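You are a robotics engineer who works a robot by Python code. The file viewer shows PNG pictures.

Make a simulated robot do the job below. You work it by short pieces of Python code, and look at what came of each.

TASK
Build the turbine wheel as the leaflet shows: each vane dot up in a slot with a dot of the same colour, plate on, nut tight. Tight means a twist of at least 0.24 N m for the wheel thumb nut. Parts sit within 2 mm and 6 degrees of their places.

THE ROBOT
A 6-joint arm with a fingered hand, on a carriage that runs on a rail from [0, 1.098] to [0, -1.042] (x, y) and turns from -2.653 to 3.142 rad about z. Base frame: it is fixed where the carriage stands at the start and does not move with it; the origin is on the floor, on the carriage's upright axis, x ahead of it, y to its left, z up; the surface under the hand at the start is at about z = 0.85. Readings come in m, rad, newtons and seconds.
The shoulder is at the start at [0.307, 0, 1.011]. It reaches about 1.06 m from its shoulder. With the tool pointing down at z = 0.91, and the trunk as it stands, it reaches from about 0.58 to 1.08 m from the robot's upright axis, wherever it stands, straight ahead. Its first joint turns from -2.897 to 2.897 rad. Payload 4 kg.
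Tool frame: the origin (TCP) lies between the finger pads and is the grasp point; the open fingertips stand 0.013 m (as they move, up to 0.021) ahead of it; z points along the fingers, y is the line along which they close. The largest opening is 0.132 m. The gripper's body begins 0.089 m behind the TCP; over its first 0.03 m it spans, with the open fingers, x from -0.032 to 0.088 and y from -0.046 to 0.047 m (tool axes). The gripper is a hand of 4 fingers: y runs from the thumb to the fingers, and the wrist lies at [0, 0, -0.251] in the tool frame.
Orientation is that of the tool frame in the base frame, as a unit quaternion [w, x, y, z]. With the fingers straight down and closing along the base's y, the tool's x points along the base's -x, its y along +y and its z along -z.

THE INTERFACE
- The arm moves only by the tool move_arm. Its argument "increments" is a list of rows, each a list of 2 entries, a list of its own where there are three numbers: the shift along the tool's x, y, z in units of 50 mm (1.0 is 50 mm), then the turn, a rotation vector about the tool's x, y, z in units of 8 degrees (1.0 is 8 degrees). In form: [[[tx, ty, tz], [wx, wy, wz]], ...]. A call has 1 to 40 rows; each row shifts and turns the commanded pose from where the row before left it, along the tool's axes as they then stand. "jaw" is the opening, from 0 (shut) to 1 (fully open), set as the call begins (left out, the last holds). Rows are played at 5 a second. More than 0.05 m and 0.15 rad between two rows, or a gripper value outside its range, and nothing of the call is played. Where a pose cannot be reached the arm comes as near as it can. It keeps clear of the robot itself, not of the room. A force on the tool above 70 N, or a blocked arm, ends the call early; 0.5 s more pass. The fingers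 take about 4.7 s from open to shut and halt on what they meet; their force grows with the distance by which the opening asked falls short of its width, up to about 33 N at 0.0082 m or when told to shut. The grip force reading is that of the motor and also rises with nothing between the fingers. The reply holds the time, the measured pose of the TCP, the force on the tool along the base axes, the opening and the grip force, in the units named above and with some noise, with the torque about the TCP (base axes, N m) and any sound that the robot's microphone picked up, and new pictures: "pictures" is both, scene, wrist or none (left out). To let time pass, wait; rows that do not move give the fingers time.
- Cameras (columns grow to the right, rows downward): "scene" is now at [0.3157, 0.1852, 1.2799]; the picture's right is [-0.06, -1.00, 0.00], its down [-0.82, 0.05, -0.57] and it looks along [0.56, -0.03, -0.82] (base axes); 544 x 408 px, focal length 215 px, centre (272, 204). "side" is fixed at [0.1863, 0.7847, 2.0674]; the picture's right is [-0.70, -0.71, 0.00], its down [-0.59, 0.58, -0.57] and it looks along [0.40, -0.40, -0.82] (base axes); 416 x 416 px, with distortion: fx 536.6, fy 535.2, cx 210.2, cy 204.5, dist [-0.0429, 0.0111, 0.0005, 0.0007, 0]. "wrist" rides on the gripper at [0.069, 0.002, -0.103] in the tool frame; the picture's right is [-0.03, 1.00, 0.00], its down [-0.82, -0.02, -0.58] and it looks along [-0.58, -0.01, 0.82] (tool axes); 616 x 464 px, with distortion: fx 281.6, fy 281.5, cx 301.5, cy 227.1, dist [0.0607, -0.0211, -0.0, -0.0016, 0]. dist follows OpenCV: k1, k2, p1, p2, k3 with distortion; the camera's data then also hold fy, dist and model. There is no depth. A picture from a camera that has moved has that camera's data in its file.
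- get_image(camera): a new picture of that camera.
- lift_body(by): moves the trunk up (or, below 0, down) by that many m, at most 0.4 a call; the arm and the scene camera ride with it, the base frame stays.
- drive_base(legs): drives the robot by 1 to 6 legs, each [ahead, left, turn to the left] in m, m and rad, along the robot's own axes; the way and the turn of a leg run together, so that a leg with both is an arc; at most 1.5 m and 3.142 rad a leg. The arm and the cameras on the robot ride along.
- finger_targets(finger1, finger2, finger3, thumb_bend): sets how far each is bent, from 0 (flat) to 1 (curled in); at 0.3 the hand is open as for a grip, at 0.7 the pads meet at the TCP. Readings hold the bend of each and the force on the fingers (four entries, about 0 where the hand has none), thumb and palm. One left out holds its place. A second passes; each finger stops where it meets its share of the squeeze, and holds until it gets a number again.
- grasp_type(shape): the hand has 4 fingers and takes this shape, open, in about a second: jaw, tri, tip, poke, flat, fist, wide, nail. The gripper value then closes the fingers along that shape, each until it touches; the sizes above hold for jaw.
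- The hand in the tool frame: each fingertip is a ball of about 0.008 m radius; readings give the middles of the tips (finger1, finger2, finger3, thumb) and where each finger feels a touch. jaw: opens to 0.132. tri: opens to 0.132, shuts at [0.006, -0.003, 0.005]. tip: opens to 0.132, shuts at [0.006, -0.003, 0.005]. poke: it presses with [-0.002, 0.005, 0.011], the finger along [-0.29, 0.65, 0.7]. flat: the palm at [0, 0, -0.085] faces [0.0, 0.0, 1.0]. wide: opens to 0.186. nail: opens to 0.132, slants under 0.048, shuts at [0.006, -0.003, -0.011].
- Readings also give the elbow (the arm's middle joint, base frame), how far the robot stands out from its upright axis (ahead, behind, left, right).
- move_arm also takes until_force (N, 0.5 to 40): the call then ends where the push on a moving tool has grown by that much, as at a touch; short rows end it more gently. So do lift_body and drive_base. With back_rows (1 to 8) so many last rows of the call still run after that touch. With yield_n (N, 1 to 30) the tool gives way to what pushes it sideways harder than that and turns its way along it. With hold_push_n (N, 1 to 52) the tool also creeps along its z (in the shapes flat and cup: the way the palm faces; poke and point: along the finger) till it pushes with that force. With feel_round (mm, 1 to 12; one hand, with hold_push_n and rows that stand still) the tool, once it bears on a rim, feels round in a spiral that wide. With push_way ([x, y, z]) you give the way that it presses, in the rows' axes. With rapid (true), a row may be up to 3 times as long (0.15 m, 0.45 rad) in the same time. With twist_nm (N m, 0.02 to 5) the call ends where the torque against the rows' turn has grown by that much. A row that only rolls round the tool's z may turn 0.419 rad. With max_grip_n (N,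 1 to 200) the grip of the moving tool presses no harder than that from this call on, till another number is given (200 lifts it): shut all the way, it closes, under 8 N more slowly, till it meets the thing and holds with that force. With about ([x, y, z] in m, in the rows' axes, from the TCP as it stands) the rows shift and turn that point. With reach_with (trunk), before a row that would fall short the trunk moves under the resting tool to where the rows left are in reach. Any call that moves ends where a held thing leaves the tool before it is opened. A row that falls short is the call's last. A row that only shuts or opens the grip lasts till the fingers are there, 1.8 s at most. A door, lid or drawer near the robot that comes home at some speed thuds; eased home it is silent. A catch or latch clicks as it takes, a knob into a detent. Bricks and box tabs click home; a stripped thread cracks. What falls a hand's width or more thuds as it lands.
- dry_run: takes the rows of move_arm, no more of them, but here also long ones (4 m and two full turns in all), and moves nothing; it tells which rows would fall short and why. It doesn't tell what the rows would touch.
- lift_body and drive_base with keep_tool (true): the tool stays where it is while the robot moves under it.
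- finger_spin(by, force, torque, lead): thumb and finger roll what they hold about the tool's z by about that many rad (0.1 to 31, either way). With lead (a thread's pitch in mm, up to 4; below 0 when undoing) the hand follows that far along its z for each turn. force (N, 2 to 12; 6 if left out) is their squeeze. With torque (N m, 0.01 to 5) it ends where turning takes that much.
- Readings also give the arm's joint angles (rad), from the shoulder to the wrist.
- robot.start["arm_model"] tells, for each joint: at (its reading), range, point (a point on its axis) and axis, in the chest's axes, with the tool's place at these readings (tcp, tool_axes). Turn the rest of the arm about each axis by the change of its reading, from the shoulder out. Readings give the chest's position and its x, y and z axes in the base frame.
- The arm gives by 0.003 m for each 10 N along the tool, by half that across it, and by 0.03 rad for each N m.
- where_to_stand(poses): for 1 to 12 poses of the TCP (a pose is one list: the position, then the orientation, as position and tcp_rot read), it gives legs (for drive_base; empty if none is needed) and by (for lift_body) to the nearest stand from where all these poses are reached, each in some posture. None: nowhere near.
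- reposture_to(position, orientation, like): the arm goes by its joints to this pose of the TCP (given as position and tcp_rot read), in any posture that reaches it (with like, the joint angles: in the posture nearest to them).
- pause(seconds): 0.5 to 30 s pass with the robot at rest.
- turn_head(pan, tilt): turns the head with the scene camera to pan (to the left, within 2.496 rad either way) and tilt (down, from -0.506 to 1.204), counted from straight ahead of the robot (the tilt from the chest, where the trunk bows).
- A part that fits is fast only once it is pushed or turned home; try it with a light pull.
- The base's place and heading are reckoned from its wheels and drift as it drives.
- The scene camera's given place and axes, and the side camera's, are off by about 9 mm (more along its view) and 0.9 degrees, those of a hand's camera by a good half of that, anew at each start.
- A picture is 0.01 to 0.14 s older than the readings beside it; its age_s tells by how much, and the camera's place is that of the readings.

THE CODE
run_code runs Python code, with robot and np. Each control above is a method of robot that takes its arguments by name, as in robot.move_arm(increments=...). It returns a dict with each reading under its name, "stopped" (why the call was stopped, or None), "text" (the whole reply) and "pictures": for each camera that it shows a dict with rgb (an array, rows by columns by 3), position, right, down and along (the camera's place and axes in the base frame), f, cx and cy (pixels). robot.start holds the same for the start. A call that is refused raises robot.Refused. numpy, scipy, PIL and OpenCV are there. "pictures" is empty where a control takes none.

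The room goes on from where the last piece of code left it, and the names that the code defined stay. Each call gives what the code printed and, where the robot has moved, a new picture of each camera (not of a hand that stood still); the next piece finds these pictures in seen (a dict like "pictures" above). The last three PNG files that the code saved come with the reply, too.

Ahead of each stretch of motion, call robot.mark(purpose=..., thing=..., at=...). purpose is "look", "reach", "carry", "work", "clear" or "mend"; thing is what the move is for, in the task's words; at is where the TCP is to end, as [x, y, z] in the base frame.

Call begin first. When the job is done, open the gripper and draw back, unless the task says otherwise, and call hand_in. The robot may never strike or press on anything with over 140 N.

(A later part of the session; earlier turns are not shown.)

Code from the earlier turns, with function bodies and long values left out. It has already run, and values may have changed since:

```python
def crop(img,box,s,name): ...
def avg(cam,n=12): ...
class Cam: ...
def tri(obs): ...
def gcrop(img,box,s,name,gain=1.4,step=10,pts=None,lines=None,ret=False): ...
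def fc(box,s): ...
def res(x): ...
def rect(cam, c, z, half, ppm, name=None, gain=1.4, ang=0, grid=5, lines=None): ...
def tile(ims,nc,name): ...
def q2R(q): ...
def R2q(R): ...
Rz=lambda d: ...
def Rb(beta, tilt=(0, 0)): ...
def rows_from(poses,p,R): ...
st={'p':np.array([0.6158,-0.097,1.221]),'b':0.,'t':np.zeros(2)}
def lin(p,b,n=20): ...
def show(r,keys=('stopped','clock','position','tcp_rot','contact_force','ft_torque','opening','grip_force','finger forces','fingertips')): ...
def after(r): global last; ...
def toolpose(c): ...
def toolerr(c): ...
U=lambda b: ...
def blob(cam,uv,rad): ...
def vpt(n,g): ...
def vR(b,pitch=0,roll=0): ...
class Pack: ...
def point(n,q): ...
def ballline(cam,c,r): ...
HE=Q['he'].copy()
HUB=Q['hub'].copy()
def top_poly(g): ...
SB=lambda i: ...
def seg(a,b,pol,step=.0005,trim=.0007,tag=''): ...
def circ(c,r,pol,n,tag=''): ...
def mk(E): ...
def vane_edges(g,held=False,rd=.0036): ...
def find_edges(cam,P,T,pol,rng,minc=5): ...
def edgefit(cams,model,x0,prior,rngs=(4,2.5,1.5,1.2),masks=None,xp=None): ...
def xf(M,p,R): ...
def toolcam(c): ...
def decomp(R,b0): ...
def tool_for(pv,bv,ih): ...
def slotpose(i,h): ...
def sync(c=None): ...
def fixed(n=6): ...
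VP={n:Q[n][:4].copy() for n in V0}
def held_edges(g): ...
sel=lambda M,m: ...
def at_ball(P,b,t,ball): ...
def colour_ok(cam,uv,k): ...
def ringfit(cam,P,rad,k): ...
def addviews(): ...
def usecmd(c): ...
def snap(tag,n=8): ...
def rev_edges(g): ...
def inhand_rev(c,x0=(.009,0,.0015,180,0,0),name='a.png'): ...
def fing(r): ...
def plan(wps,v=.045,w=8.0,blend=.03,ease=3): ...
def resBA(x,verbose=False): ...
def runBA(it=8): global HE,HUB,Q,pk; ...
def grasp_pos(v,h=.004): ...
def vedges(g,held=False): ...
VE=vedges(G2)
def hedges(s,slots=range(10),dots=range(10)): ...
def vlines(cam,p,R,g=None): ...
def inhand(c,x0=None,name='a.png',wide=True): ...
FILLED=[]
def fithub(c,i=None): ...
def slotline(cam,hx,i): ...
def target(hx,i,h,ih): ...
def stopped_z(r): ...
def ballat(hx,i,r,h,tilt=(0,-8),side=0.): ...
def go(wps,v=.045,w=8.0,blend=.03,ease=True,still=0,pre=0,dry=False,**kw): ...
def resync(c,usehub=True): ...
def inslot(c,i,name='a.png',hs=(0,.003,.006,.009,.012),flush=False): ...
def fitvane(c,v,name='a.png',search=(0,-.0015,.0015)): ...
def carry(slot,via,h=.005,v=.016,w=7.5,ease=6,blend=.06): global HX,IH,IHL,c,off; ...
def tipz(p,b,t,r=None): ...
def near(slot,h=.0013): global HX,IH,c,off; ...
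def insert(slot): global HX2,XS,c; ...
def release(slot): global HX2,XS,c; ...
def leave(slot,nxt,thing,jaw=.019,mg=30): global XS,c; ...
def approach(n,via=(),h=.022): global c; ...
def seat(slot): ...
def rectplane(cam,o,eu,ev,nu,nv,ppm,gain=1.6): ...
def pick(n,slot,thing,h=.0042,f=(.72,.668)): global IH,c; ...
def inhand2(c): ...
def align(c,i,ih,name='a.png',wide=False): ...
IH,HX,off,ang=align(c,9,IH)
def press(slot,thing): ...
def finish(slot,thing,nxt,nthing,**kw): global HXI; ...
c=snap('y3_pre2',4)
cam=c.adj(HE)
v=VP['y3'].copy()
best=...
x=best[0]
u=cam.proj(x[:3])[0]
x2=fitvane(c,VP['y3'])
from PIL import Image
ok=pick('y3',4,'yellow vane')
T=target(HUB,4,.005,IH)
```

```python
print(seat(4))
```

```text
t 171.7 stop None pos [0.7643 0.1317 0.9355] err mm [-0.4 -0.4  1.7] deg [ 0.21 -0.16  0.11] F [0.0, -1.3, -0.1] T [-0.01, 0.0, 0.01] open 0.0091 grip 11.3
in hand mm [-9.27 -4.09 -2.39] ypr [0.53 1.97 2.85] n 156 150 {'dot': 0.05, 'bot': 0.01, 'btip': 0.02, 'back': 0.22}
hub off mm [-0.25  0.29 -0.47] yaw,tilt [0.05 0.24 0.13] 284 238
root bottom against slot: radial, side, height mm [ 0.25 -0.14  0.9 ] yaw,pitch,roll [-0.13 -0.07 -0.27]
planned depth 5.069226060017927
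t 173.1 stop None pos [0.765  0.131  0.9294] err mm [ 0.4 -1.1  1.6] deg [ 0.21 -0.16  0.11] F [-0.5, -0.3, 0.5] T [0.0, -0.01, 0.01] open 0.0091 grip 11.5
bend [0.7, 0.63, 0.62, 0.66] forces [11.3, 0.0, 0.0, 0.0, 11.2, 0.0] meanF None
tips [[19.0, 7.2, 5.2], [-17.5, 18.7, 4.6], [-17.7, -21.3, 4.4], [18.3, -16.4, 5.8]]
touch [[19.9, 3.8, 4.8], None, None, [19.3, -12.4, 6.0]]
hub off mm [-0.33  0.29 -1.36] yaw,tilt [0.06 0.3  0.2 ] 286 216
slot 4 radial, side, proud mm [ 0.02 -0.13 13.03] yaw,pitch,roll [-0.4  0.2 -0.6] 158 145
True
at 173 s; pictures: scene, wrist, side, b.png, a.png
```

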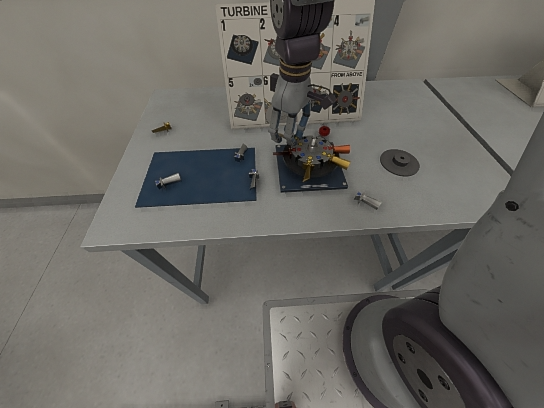

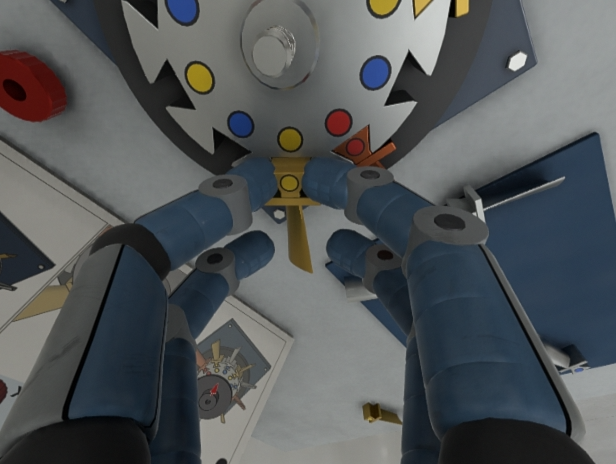

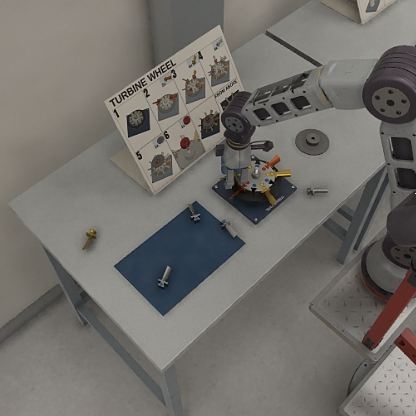

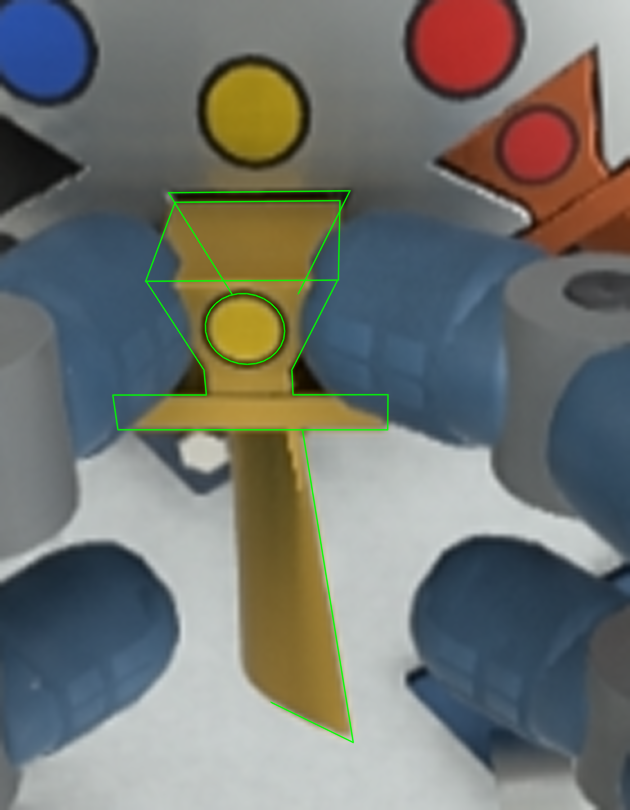

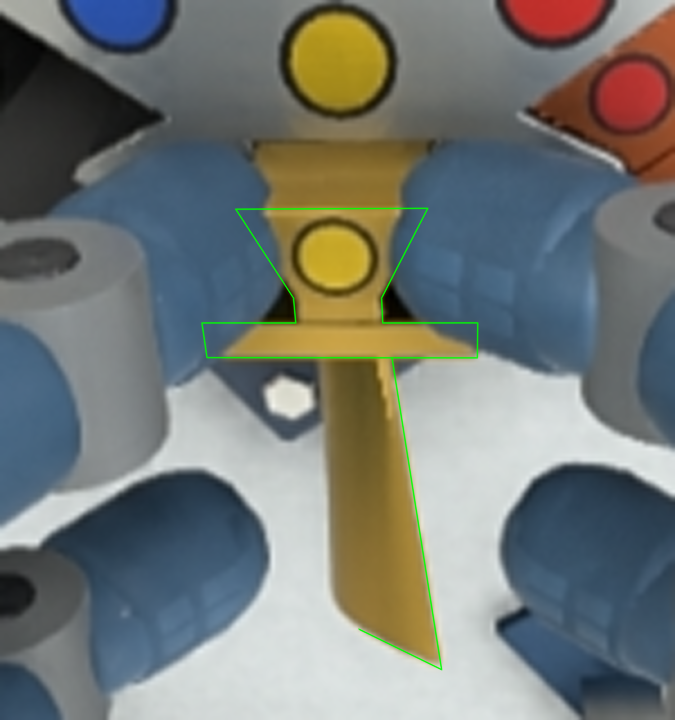

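```python
res=finish(4,'yellow vane',grasp_pos(VP['y2']),'yellow vane'); print(res,FILLED)
```

```text
t 174.3 stop None pos [0.765  0.131  0.9294] err mm [ 0.4 -1.1  1.6] deg [ 0.21 -0.16  0.11] F [-0.2, -0.1, -0.8] T [-0.04, -0.04, 0.0] open 0.0217 grip 0.0
bend [0.66, 0.63, 0.62, 0.62] forces [0.0, 0.0, 0.1, 0.0, 0.0, 0.0] meanF [0.1, -0.02, -0.08]
tips [[18.0, 15.0, 5.1], [-17.5, 18.7, 4.6], [-17.7, -21.3, 4.4], [17.2, -21.7, 5.1]]
touch []
hub off mm [-0.29  0.35 -1.49] yaw,tilt [0.01 0.2  0.08] 280 208
slot 4 radial, side, proud mm [ 0.73 -0.05  8.97] yaw,pitch,roll [ 0.1 10.4  1.5] 204 188
t 175.6 stop None pos [0.7658 0.1269 0.9424] err mm [-0.5 -0.7 -0.3] deg [ 0.18 -0.28  0.  ] F [-0.6, 0.4, 0.0] T [0.04, 0.04, -0.02] open 0.0213 grip 0.1
t 178.1 stop None pos [0.7646 0.1261 0.9302] err mm [-0.7 -0.2  2. ] deg [ 0.08 -0.32 -0.06] F [0.0, 0.0, 4.5] T [-0.09, 0.09, -0.01] open 0.0001 grip 11.8
t 179.5 stop None pos [0.7665 0.1302 0.9531] err mm [-0.3  0.2  0.9] deg [ 0.1  -0.42 -0.05] F [0.0, 0.0, 0.2] T [0.03, 0.02, -0.01] open 0.0185 grip 0.1
hub off mm [-0.84  0.09 -0.28] yaw,tilt [0.19 0.15 0.21] 257 232
resync [-0.   0.2  0.9] -0.05 [ 0.27 -0.36]
hub off mm [-0.25  0.03 -0.09] yaw,tilt [0.19 0.14 0.2 ] 257 234
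slot 4 radial, side, proud mm [-0.58 -0.05  0.14] yaw,pitch,roll [-0.3  0.8 -0.5] 144 138
True [5, 0, 7, 9, 4]
at 180 s; pictures: scene, wrist, side, a.png, c.png
```

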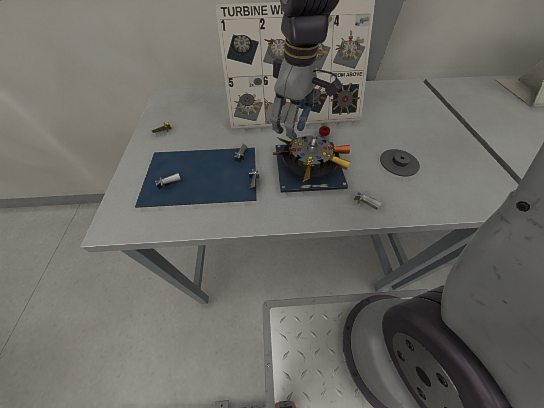

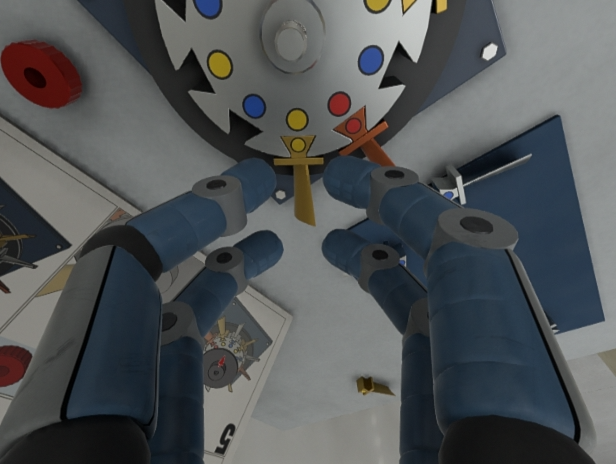

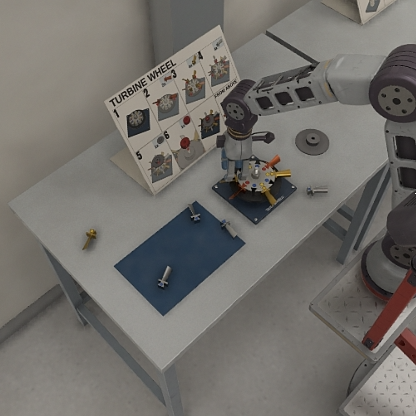

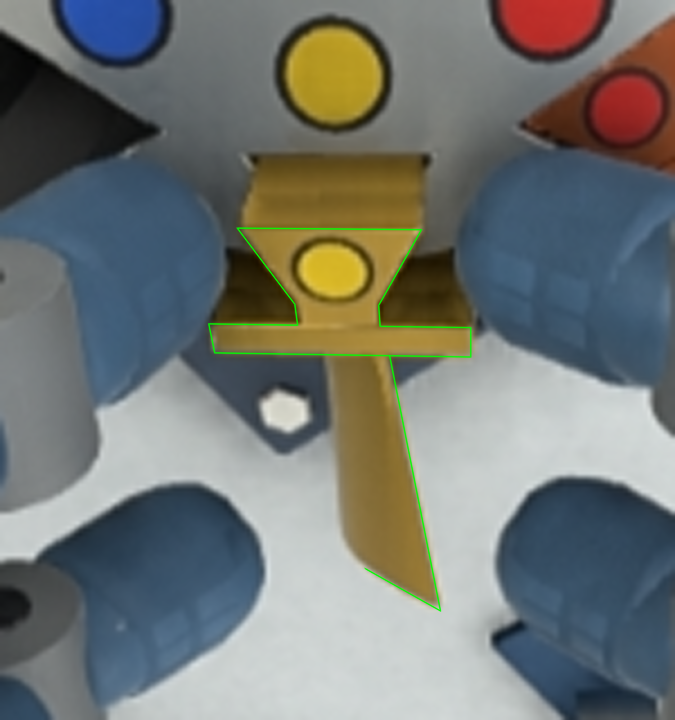

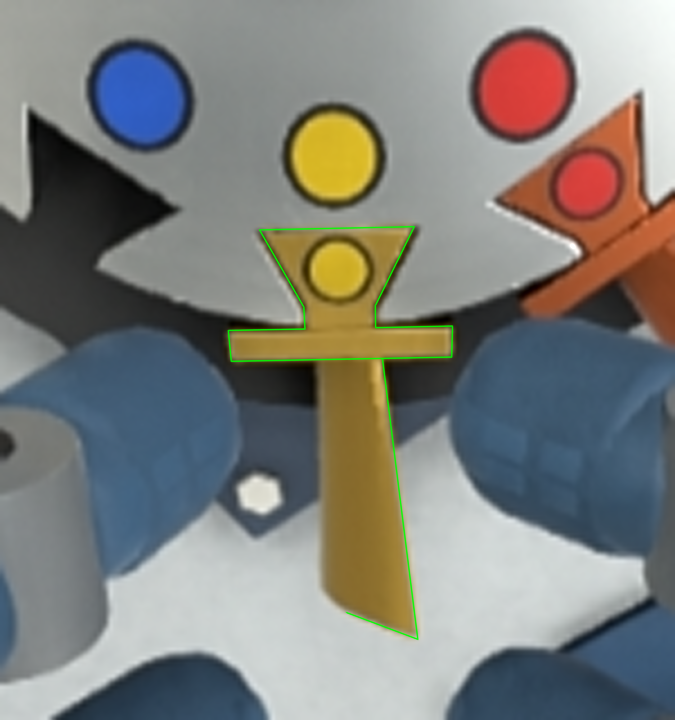

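```python
approach('y2',[[0.825,0.33,0.96]]); print(c.q, last['joint_angles'] if 'joint_angles' in last else [k for k in last])
```

```text
would fall short: row 12 (row 12: the arm is stretched; short by 0.005 m and 0.0 rad; another posture of the arm reaches the last pose; with reach_with the robot looks for a place from which the rows are in reach) 13
Traceback (most recent call last):
  File "code85", line 1, in <module>
    approach('y2',[[0.825,0.33,0.96]]); print(c.q, last['joint_angles'] if 'joint_angles' in last else [k for k in last])
    ~~~~~~~~^^^^^^^^^^^^^^^^^^^^^^^^^^
  File "code68", line 25, in approach
    txt,nn=go(W_,v=.04,w=8.3,blend=.05,dry=True); print(txt.split('\n')[0],nn); assert txt.startswith('every')
                                                                                       ~~~~~~~~~~~~~~^^^^^^^^^
AssertionError
at 180 s; pictures: scene, wrist, side
```

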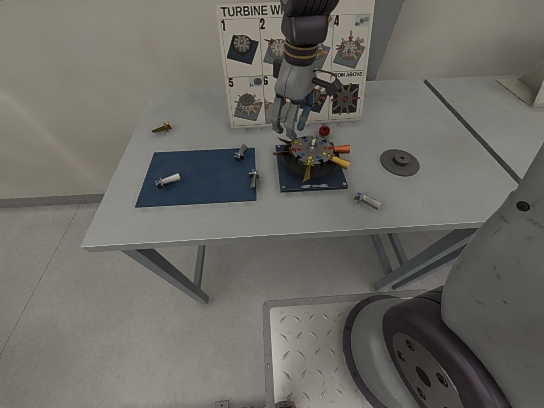

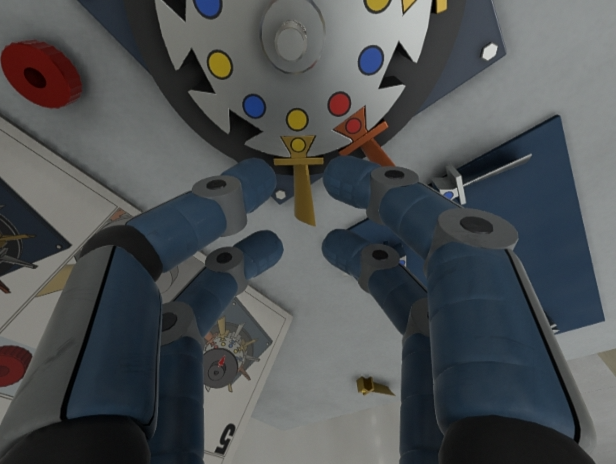

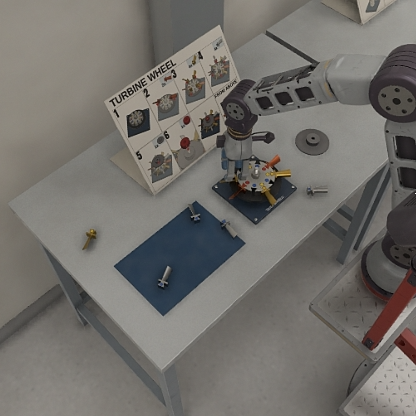

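```python
print([k for k in last]); print(last['text'])
v=VP['y2']; g=grasp_pos(v); print(g)
inw=-np.r_[g[:2]-[0.307,0],0]; inw/=np.linalg.norm(inw)
for extra in ([],[(g,v[3])],[(g,v[3]),(g-.005*inw,v[3])],[(g,v[3]),(g-.01*inw,v[3])],[(g+[0,0,.022]-.005*inw,v[3])],[(g+[0,0,.022]-.01*inw,v[3])]):
    W_=[(np.array([0.825,0.33,0.955]),86,(0,-1.5)),(g+[0,0,.045]+.02*inw,v[3],(0,0)),(g+[0,0,.022],v[3])]+extra
    print(go(W_,v=.04,w=8.3,blend=.05,dry=True))
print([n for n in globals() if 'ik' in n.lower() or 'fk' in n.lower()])
```

```text
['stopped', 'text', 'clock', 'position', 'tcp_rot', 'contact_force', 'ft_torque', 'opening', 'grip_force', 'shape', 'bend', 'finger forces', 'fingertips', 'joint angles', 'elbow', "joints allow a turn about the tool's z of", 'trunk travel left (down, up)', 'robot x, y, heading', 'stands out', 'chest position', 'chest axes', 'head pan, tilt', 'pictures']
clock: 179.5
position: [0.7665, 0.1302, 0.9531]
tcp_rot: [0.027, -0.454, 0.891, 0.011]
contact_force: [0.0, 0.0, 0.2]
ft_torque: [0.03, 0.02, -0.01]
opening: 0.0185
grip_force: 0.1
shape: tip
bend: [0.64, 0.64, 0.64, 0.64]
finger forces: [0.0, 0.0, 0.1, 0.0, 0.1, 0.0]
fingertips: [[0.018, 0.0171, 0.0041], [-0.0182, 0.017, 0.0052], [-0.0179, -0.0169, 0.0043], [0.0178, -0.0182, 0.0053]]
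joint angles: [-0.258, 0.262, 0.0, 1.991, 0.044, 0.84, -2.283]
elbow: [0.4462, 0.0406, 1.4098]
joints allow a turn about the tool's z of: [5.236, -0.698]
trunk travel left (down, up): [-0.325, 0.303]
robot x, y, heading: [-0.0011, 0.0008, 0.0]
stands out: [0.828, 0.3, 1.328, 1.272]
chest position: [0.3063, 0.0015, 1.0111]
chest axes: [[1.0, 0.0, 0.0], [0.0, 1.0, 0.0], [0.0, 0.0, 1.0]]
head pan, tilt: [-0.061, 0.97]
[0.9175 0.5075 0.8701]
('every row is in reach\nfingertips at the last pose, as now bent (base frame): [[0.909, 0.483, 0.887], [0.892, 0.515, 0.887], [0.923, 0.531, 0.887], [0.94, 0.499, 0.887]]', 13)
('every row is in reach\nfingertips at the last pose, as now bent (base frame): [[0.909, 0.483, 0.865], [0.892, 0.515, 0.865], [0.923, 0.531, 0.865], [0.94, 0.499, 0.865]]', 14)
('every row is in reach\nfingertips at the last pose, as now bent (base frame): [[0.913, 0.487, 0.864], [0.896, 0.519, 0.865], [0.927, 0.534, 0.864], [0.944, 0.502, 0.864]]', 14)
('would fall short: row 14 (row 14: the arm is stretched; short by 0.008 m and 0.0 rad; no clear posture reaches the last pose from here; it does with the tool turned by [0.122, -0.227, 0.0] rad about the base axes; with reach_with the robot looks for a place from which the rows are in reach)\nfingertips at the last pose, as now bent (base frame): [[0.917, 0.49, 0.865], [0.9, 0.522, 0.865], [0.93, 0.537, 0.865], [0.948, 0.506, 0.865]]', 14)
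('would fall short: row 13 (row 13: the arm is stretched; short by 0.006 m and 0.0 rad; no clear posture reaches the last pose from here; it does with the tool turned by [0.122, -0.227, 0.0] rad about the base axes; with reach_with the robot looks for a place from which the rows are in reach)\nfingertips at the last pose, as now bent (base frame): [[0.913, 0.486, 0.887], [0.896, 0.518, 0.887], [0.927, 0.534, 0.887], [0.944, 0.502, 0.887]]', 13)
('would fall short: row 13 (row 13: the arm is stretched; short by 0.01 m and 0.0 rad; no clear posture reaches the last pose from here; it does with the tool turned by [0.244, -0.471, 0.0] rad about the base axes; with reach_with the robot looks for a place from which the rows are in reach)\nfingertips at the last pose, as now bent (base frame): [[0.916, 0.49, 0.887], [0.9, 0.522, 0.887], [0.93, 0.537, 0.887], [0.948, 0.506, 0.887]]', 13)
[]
at 180 s; pictures: scene, wrist, side
```

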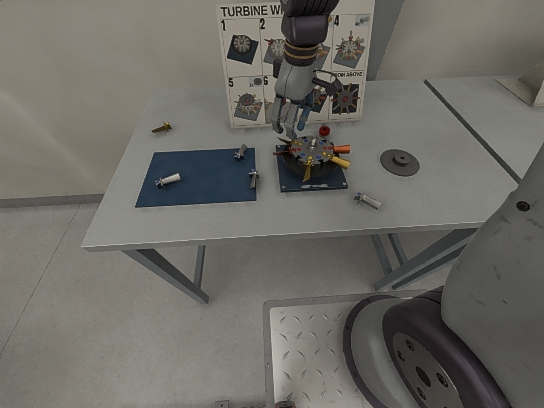

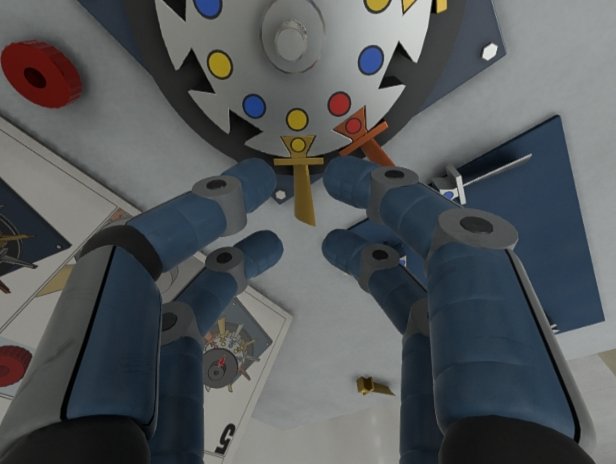

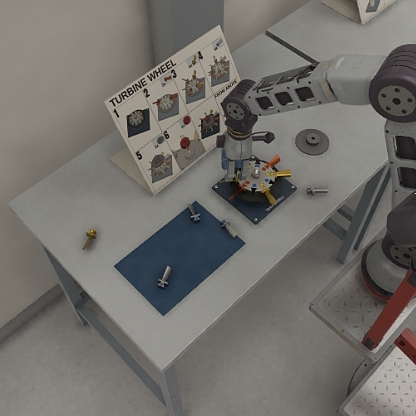

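```python
print(Rb(117,(3,0))[:,2], Rb(117,(0,3))[:,2])
sg=np.sign(Rb(117,(3,0))[:,2]@(-inw)); TT=(3*sg,0); print(TT)
for extra in ([],[(g-.012*inw,v[3])],[(g+[0,0,.022]-.012*inw,v[3])],[(g+[0,0,.022]-.02*inw,v[3])],[(g,v[3]+3)],[(g,v[3]+6)],[(g,v[3]+10)]):
    W_=[(np.array([0.825,0.33,0.955]),86,(TT[0]/2,-1.5)),(g+[0,0,.05]+.012*inw,v[3],TT),(g+[0,0,.022],v[3])]+extra
    print(go(W_,v=.04,w=8.3,blend=.05,dry=True)[0].split('\n')[0])
```

```text
[ 0.0466  0.0238 -0.9986] [ 0.0238 -0.0466 -0.9986]
(np.float64(3.0), 0)
every row is in reach
every row is in reach
every row is in reach
would fall short: row 14 (row 14: the arm is stretched; short by 0.007 m and 0.0 rad; no clear posture reaches the last pose from here; it does with the tool turned by [0.122, -0.227, 0.0] rad about the base axes; with reach_with the robot looks for a place from which the rows are in reach)
every row is in reach
every row is in reach
would fall short: row 13, 14 (row 13: joint 6 at its end (1 is at the shoulder); short by 0.004 m and 0.035 rad; no clear posture reaches the last pose from here; it does with the tool turned by [-0.035, -0.262, -0.017] rad about the base axes; with reach_with the robot looks for a place from which the rows are in reach)
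at 180 s; pictures: scene, wrist, side
```

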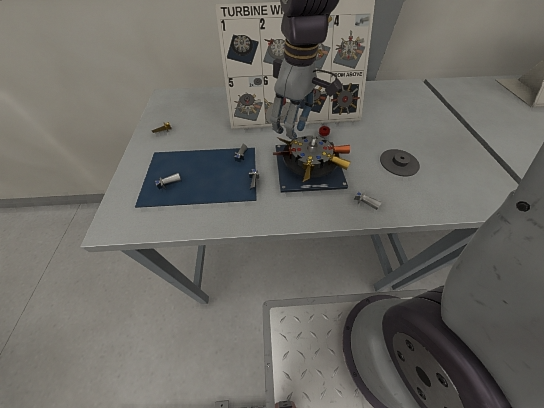

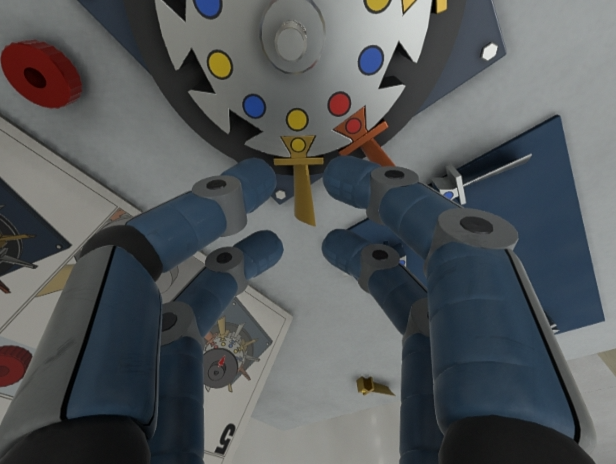

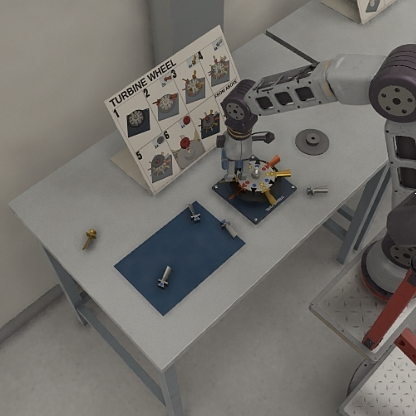

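```python
W_=[(np.array([0.825,0.33,0.955]),86,(1.5,-1.5)),(g+[0,0,.055]+.01*inw,v[3],(3,0)),(g+[0,0,.022],v[3])]
txt,nn=go(W_,v=.04,w=8.3,blend=.05,ease=4,dry=True); print(txt,nn); assert txt.startswith('every')
r=go(W_,v=.04,w=8.3,blend=.05,ease=4,still=1); print(r['joint angles'],r['chest position'])
c=snap('y2_pre',4); VP['y2']=fitvane(c,v,search=(0,-.002,.002,-.004,.004))
```

```text
every row is in reach
fingertips at the last pose, as now bent (base frame): [[0.909, 0.483, 0.886], [0.893, 0.515, 0.886], [0.923, 0.531, 0.888], [0.94, 0.499, 0.888]] 14
t 182.8 stop None pos [0.9155 0.5076 0.8927] err mm [-2.   0.1  0.6] deg [-0.29  0.27  0.15] F [0.2, 0.2, -0.8] T [0.0, -0.01, -0.01] open 0.0185 grip 0.1
[-0.7, 1.141, 0.0, 0.555, -0.014, 1.398, -2.913] [0.3063, 0.0015, 1.0111]
pose differs (array([-3.37, -0.49, -1.2 ]), array([-0.27,  0.2 ,  0.24]))
vane [  0.9267   0.499    0.868  116.5803] change [ 5.2 -0.5 -0.6] -0.3 242 217 0.19
at 183 s; pictures: scene, wrist, side, a.png
```

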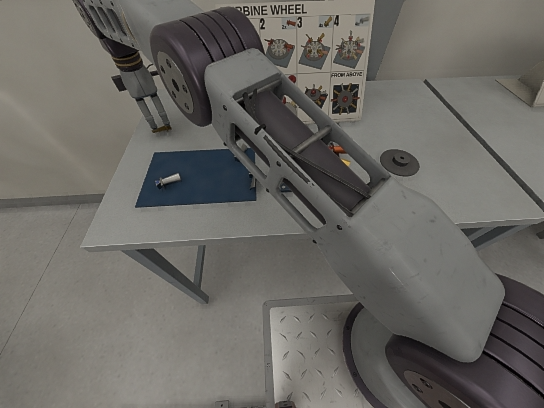

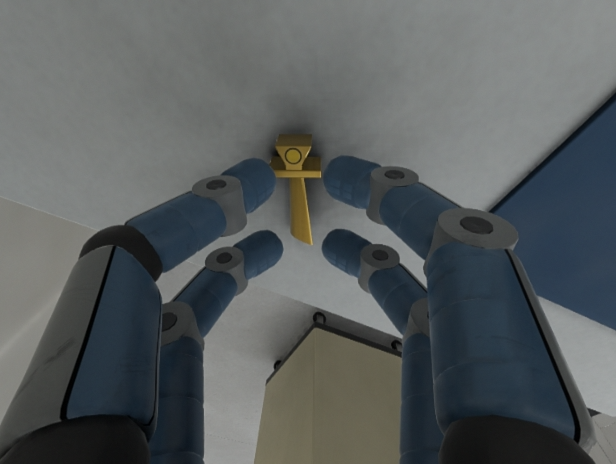

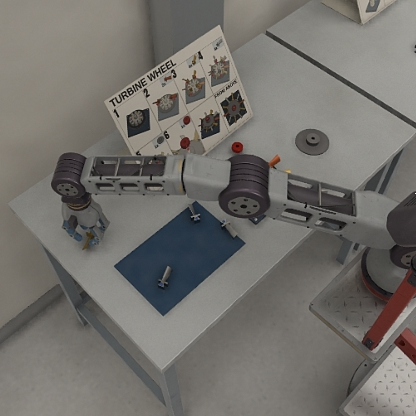

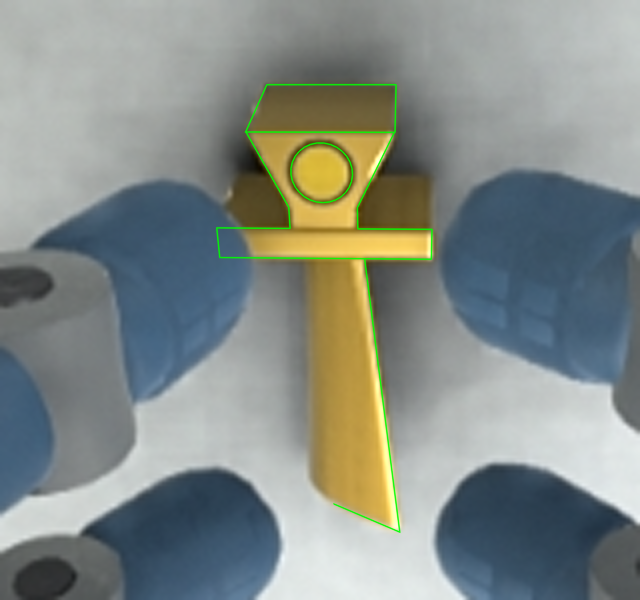

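```python
v=VP['y2']; g=grasp_pos(v,.0042)
txt,_=go([(g,v[3]),(g+[0,0,.018]-.005*inw,v[3])],v=.02,dry=True); print(txt); assert txt.startswith('every')
ok=pick('y2',2,'yellow vane'); print(ok,IH)
```

```text
every row is in reach
fingertips at the last pose, as now bent (base frame): [[0.918, 0.486, 0.881], [0.902, 0.518, 0.881], [0.932, 0.533, 0.883], [0.949, 0.502, 0.883]]
t 183.8 stop None pos [0.9198 0.5079 0.8693] err mm [-2.9  0.9  0. ] deg [-0.24  0.11  0.07] F [0.5, -0.2, -0.1] T [0.0, -0.04, 0.0] open 0.0185 grip 0.1
pose differs (array([-2.32, -0.81,  0.51]), array([-0.12,  0.19, -0.02]))
vane [  0.9262   0.4999   0.868  116.5611] change [-0.5  0.9  0. ] -0.0 251 209 0.19
t 184.8 stop None pos [0.9197 0.5081 0.8694] err mm [-3.   1.1  0.1] deg [-0.08  0.15  0.08] F [0.1, 0.1, -0.8] T [-0.01, 0.02, 0.01] open 0.0089 grip 11.3
bend [0.71, 0.63, 0.62, 0.66] forces [11.2, 0.0, 0.1, 0.1, 11.4, 0.0] meanF [-0.03, -0.06, -0.04]
tips [[17.8, 6.6, 4.2], [-18.2, 19.2, 4.4], [-18.1, -21.3, 5.4], [18.2, -16.8, 6.1]]
touch [[20.0, 4.2, 4.5], None, None, [19.6, -13.4, 4.1]]
pose differs (array([-2.33, -0.7 ,  0.59]), array([-0.12,  0.15, -0.03]))
in hand mm [-9.22 -6.11 -0.77] yaw,pitch,roll [-0.4   0.62  7.13] n 185 145 0.11
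t 186.1 stop None pos [0.9206 0.5067 0.8872] err mm [-2.1 -0.3 -0.1] deg [-0.08  0.15  0.08] F [0.1, -0.1, -0.5] T [-0.01, 0.01, 0.01] open 0.009 grip 12.5
bend [0.71, 0.63, 0.62, 0.65] forces [12.1, 0.1, 0.0, 0.0, 12.2, 0.0] meanF None
tips [[17.8, 6.6, 4.2], [-18.2, 19.2, 4.4], [-18.1, -21.3, 5.4], [17.9, -16.5, 6.5]]
touch [[19.7, 2.8, 3.8], None, None, [20.4, -11.5, 4.8]]
pose differs (array([-2.26,  0.03, -0.  ]), array([-0.09,  0.09, -0.01]))
in hand mm [-9.08 -5.27 -1.04] yaw,pitch,roll [-0.6   2.71  6.4 ] n 184 139 0.19
grip depth mm 4.7
True [-0.0091 -0.0053 -0.001  -0.6038  2.709   6.4006]
at 186 s; pictures: scene, wrist, side, b.png
```

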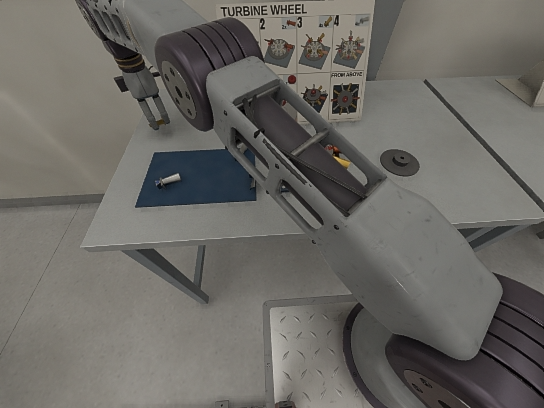

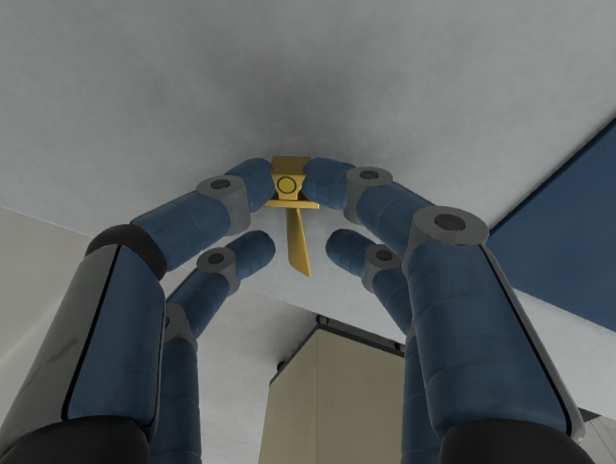

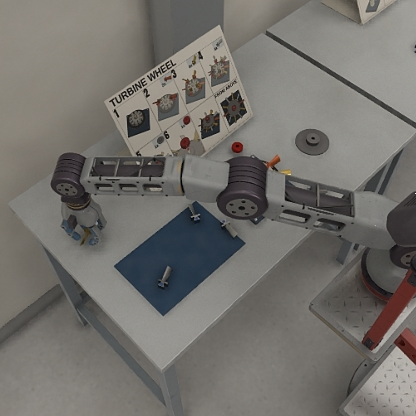

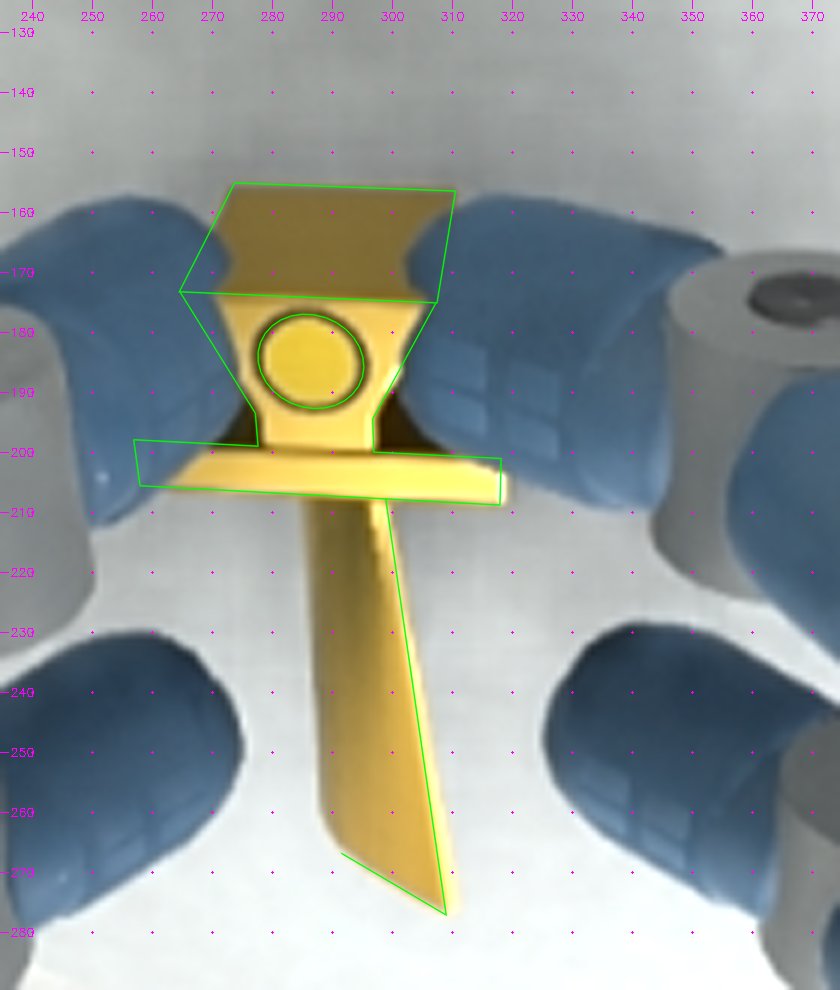

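```python
T=target(HUB,2,.005,IH); print(T)
carry(2,[[0.898,0.483,0.925],[0.815,0.30,0.955],[T[0][0]+.002,T[0][1]+.008,0.964]],blend=.06,v=.0165)
```

```text
(array([0.7927, 0.0634, 0.9368]), np.float64(-17.194696070272038), array([ 6.431 , -2.6301]))
every row is in reach 36
t 193.7 stop None pos [0.793  0.0631 0.9356] err mm [ 0.3 -0.3 -1.2] deg [-0.09  0.29  0.12] F [0.4, 1.0, -0.4] T [0.02, 0.0, -0.05] open 0.009 grip 12.2
bend [0.71, 0.63, 0.62, 0.65] forces [12.1, 0.0, 0.0, 0.0, 12.0, 0.0] meanF None
tips [[17.8, 6.6, 4.2], [-18.2, 19.2, 4.4], [-18.1, -21.3, 5.4], [17.9, -16.5, 6.5]]
touch [[20.3, 2.8, 4.0], None, None, [20.3, -12.1, 5.3]]
in hand mm [-9.11 -5.17 -0.92] ypr [-0.52  3.05  6.15] n 152 117 {'dot': 0.19, 'bot': 0.17, 'btip': -0.05, 'back': -0.13}
hub off mm [ 1.05 -0.04  0.52] yaw,tilt [-0.08  0.04 -0.03] 239 195
root bottom against slot: radial, side, height mm [-1.15 -0.16  4.66] yaw,pitch,roll [ 0.18  0.32 -0.21]
at 194 s; pictures: scene, wrist, side, a.png
```

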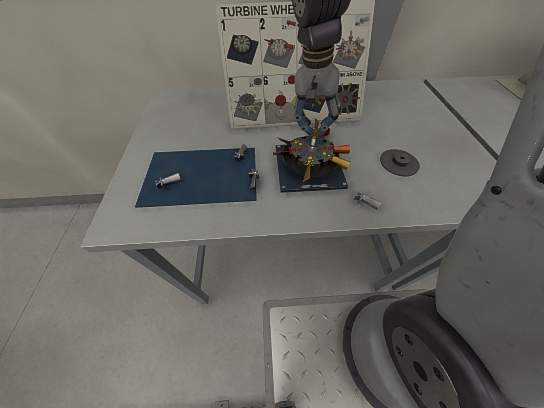

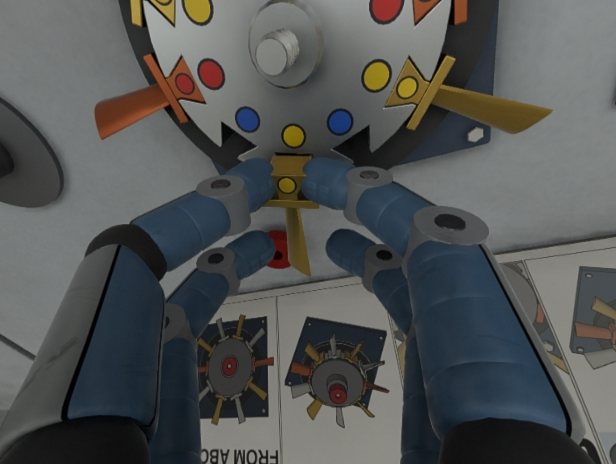

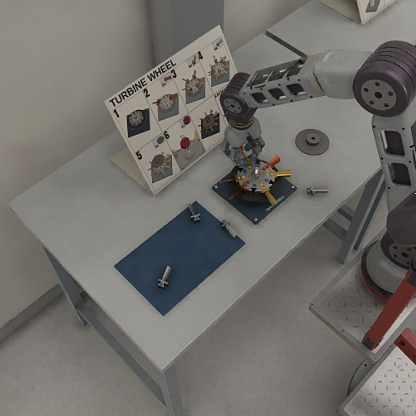

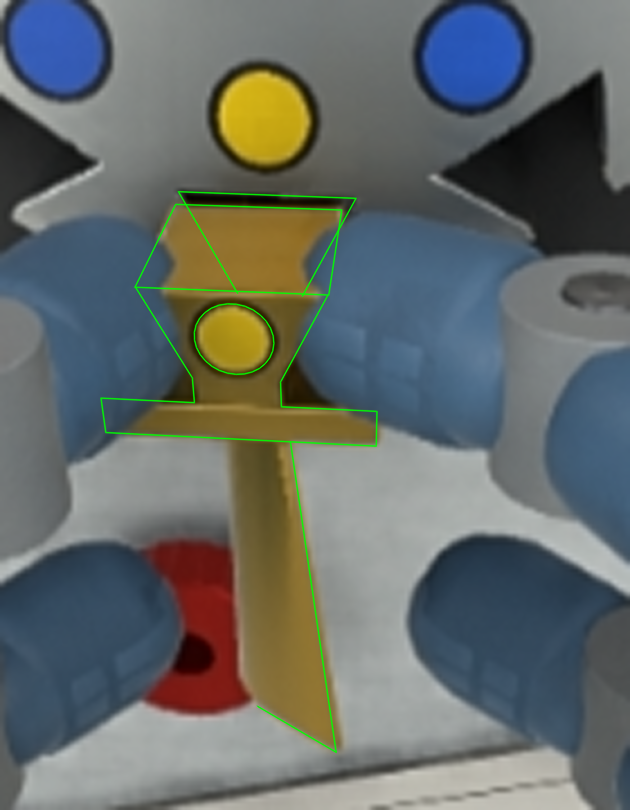

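```python
print(seat(2))
```

```text
t 194.7 stop None pos [0.7931 0.0635 0.9324] err mm [-0.8  0.5 -1.2] deg [0.29 0.26 0.22] F [0.2, -0.4, -0.6] T [0.02, 0.0, 0.01] open 0.009 grip 12.0
pose differs (array([-2.71,  0.1 , -0.53]), array([0.34, 0.15, 0.33]))
in hand mm [-9.12 -5.18 -0.93] ypr [-0.49  3.04  5.99] n 152 124 {'dot': 0.13, 'bot': 0.17, 'btip': -0.05, 'back': 0.07}
hub off mm [0.85 0.13 0.43] yaw,tilt [-0.19  0.15 -0.18] 238 196
root bottom against slot: radial, side, height mm [ 0.38 -0.08  1.45] yaw,pitch,roll [ 0.14 -0.09  0.05]
planned depth 3.763723433585036
t 195.9 stop None pos [0.7935 0.0627 0.9274] err mm [-0.2 -0.4 -0.9] deg [0.29 0.27 0.33] F [0.5, 0.1, -0.2] T [-0.04, -0.01, 0.02] open 0.009 grip 11.9
bend [0.71, 0.63, 0.62, 0.65] forces [12.1, 0.0, 0.1, 0.1, 12.1, 0.1] meanF None
tips [[17.8, 6.6, 4.2], [-18.2, 19.2, 4.4], [-18.1, -21.3, 5.4], [17.9, -16.5, 6.5]]
touch [[20.5, 2.8, 3.2], None, None, [19.2, -11.6, 4.7]]
hub off mm [0.48 0.4  0.06] yaw,tilt [-0.12  0.14 -0.09] 235 182
slot 2 radial, side, proud mm [ 0.39 -0.06 14.05] yaw,pitch,roll [ 1.  -0.3  0.1] 172 160
True
at 196 s; pictures: scene, wrist, side, b.png, a.png
```

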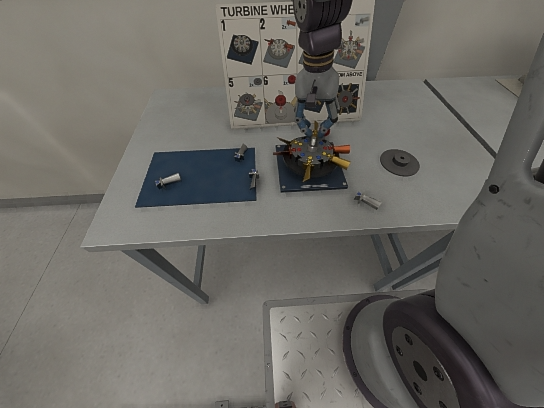

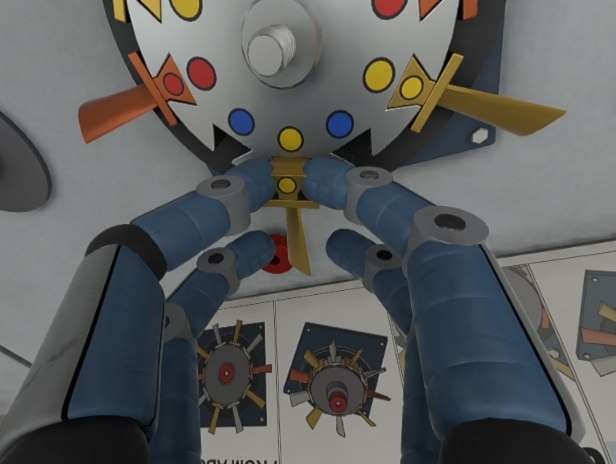

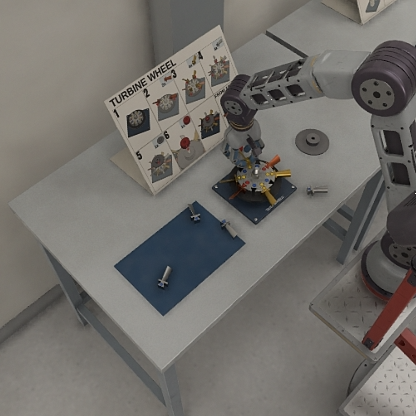

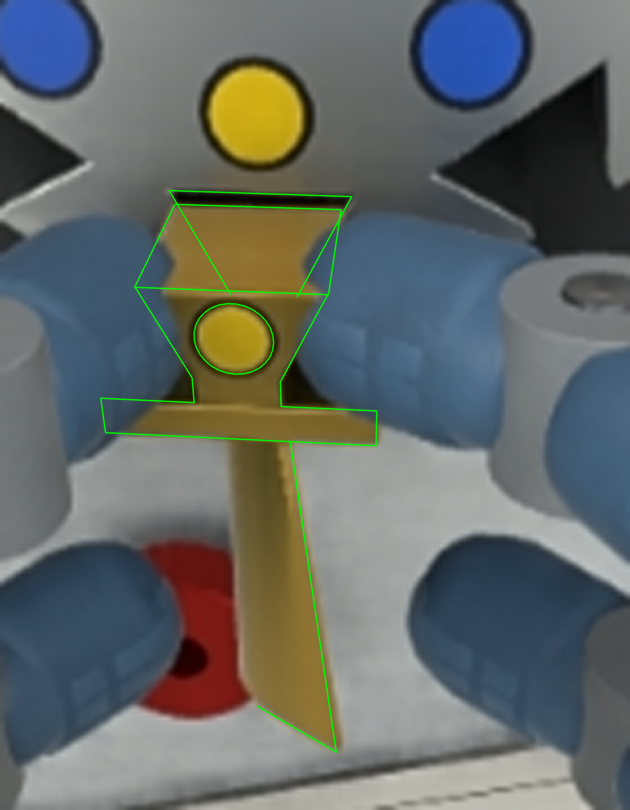

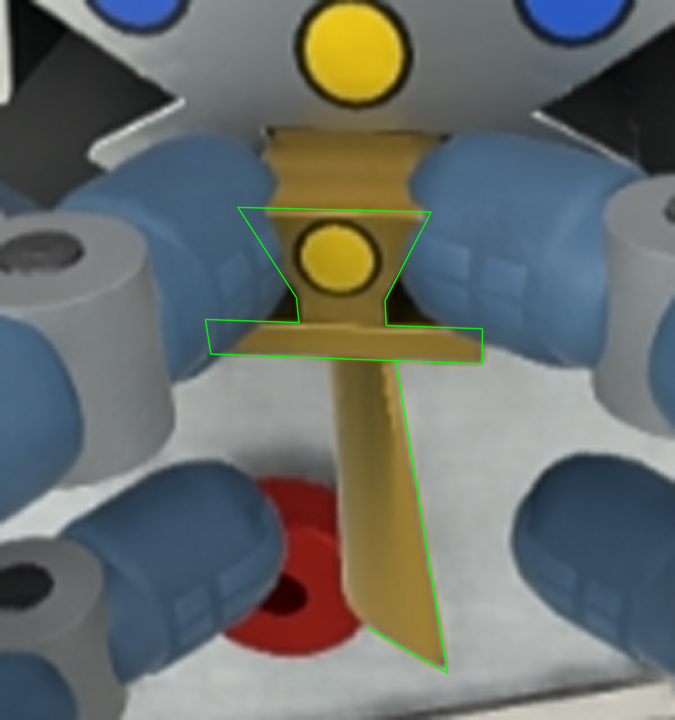

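```python
r=go([(st['p']-[0,0,.0016],st['b'])],v=.002,ease=1,until_force=4)
c=snap('s2_in2'); XS,HX2=inslot(c,2,hs=(.011,.014),name=None)
if XS[2]<.0136:
    res=finish(2,'yellow vane',grasp_pos(VP['b1']),'silver vane with blue dot'); print(res,FILLED)
```

```text
t 196.6 stop None pos [0.7936 0.0628 0.9269] err mm [-0.1 -0.3  0.2] deg [0.29 0.27 0.33] F [0.0, -0.6, 1.7] T [0.03, 0.06, -0.05] open 0.0102 grip 7.2
hub off mm [ 0.42  0.29 -0.98] yaw,tilt [-0.16  0.25 -0.07] 232 174
slot 2 radial, side, proud mm [ 0.42 -0.35 12.88] yaw,pitch,roll [1.1 1.9 3.3] 186 162
t 197.9 stop None pos [0.7937 0.0634 0.9286] err mm [0.  0.3 1.9] deg [0.43 0.35 0.1 ] F [0.8, 2.9, 4.1] T [0.07, 0.11, -0.09] open 0.0174 grip 4.5
bend [0.7, 0.63, 0.62, 0.61] forces [7.2, 0.0, 0.0, 0.0, 0.0, 0.0] meanF [0.04, 0.62, 2.41]
tips [[18.2, 8.1, 5.4], [-18.2, 19.2, 4.4], [-18.1, -21.3, 5.4], [17.6, -25.0, 6.3]]
touch [[22.9, 4.7, 11.8], None, None, None]
pose differs (array([0.65, 1.31, 2.15]), array([0.52, 0.26, 0.27]))
hub off mm [ 0.09 -1.33 -2.21] yaw,tilt [-0.15  0.23 -0.32] 234 178
slot 2 radial, side, proud mm [ 0.28 -0.03 12.49] yaw,pitch,roll [ 1.3 13.   4.5] 204 160
t 199.2 stop None pos [0.7904 0.0565 0.9466] err mm [-0.1 -1.9 -0.5] deg [0.05 0.45 0.32] F [0.1, 0.2, -0.1] T [0.01, -0.02, -0.03] open 0.0214 grip 0.0
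t 201.9 stop None pos [0.7862 0.0587 0.9306] err mm [-1.7 -0.6  1.7] deg [0.05 0.45 0.32] F [0.7, 0.2, 3.7] T [0.04, 0.09, -0.01] open 0.0002 grip 12.3
t 203.2 stop None pos [0.7876 0.0628 0.9529] err mm [-0.1 -0.5  0. ] deg [0.05 0.21 0.12] F [0.0, -0.5, 0.5] T [-0.01, 0.02, 0.01] open 0.0189 grip 0.0
hub off mm [ 0.22 -0.7  -0.06] yaw,tilt [0.1  0.18 0.  ] 234 211
resync [-0.5 -0.6 -0.5] 0.2 [0.02 0.16]
hub off mm [ 0.06 -0.21 -0.01] yaw,tilt [ 0.1   0.17 -0.  ] 234 210
slot 2 radial, side, proud mm [-0.37 -0.18 -0.25] yaw,pitch,roll [-0.4  0.2  0.4] 134 132
True [5, 0, 7, 9, 4, 2]
at 203 s; pictures: scene, wrist, side, a.png, c.png
```

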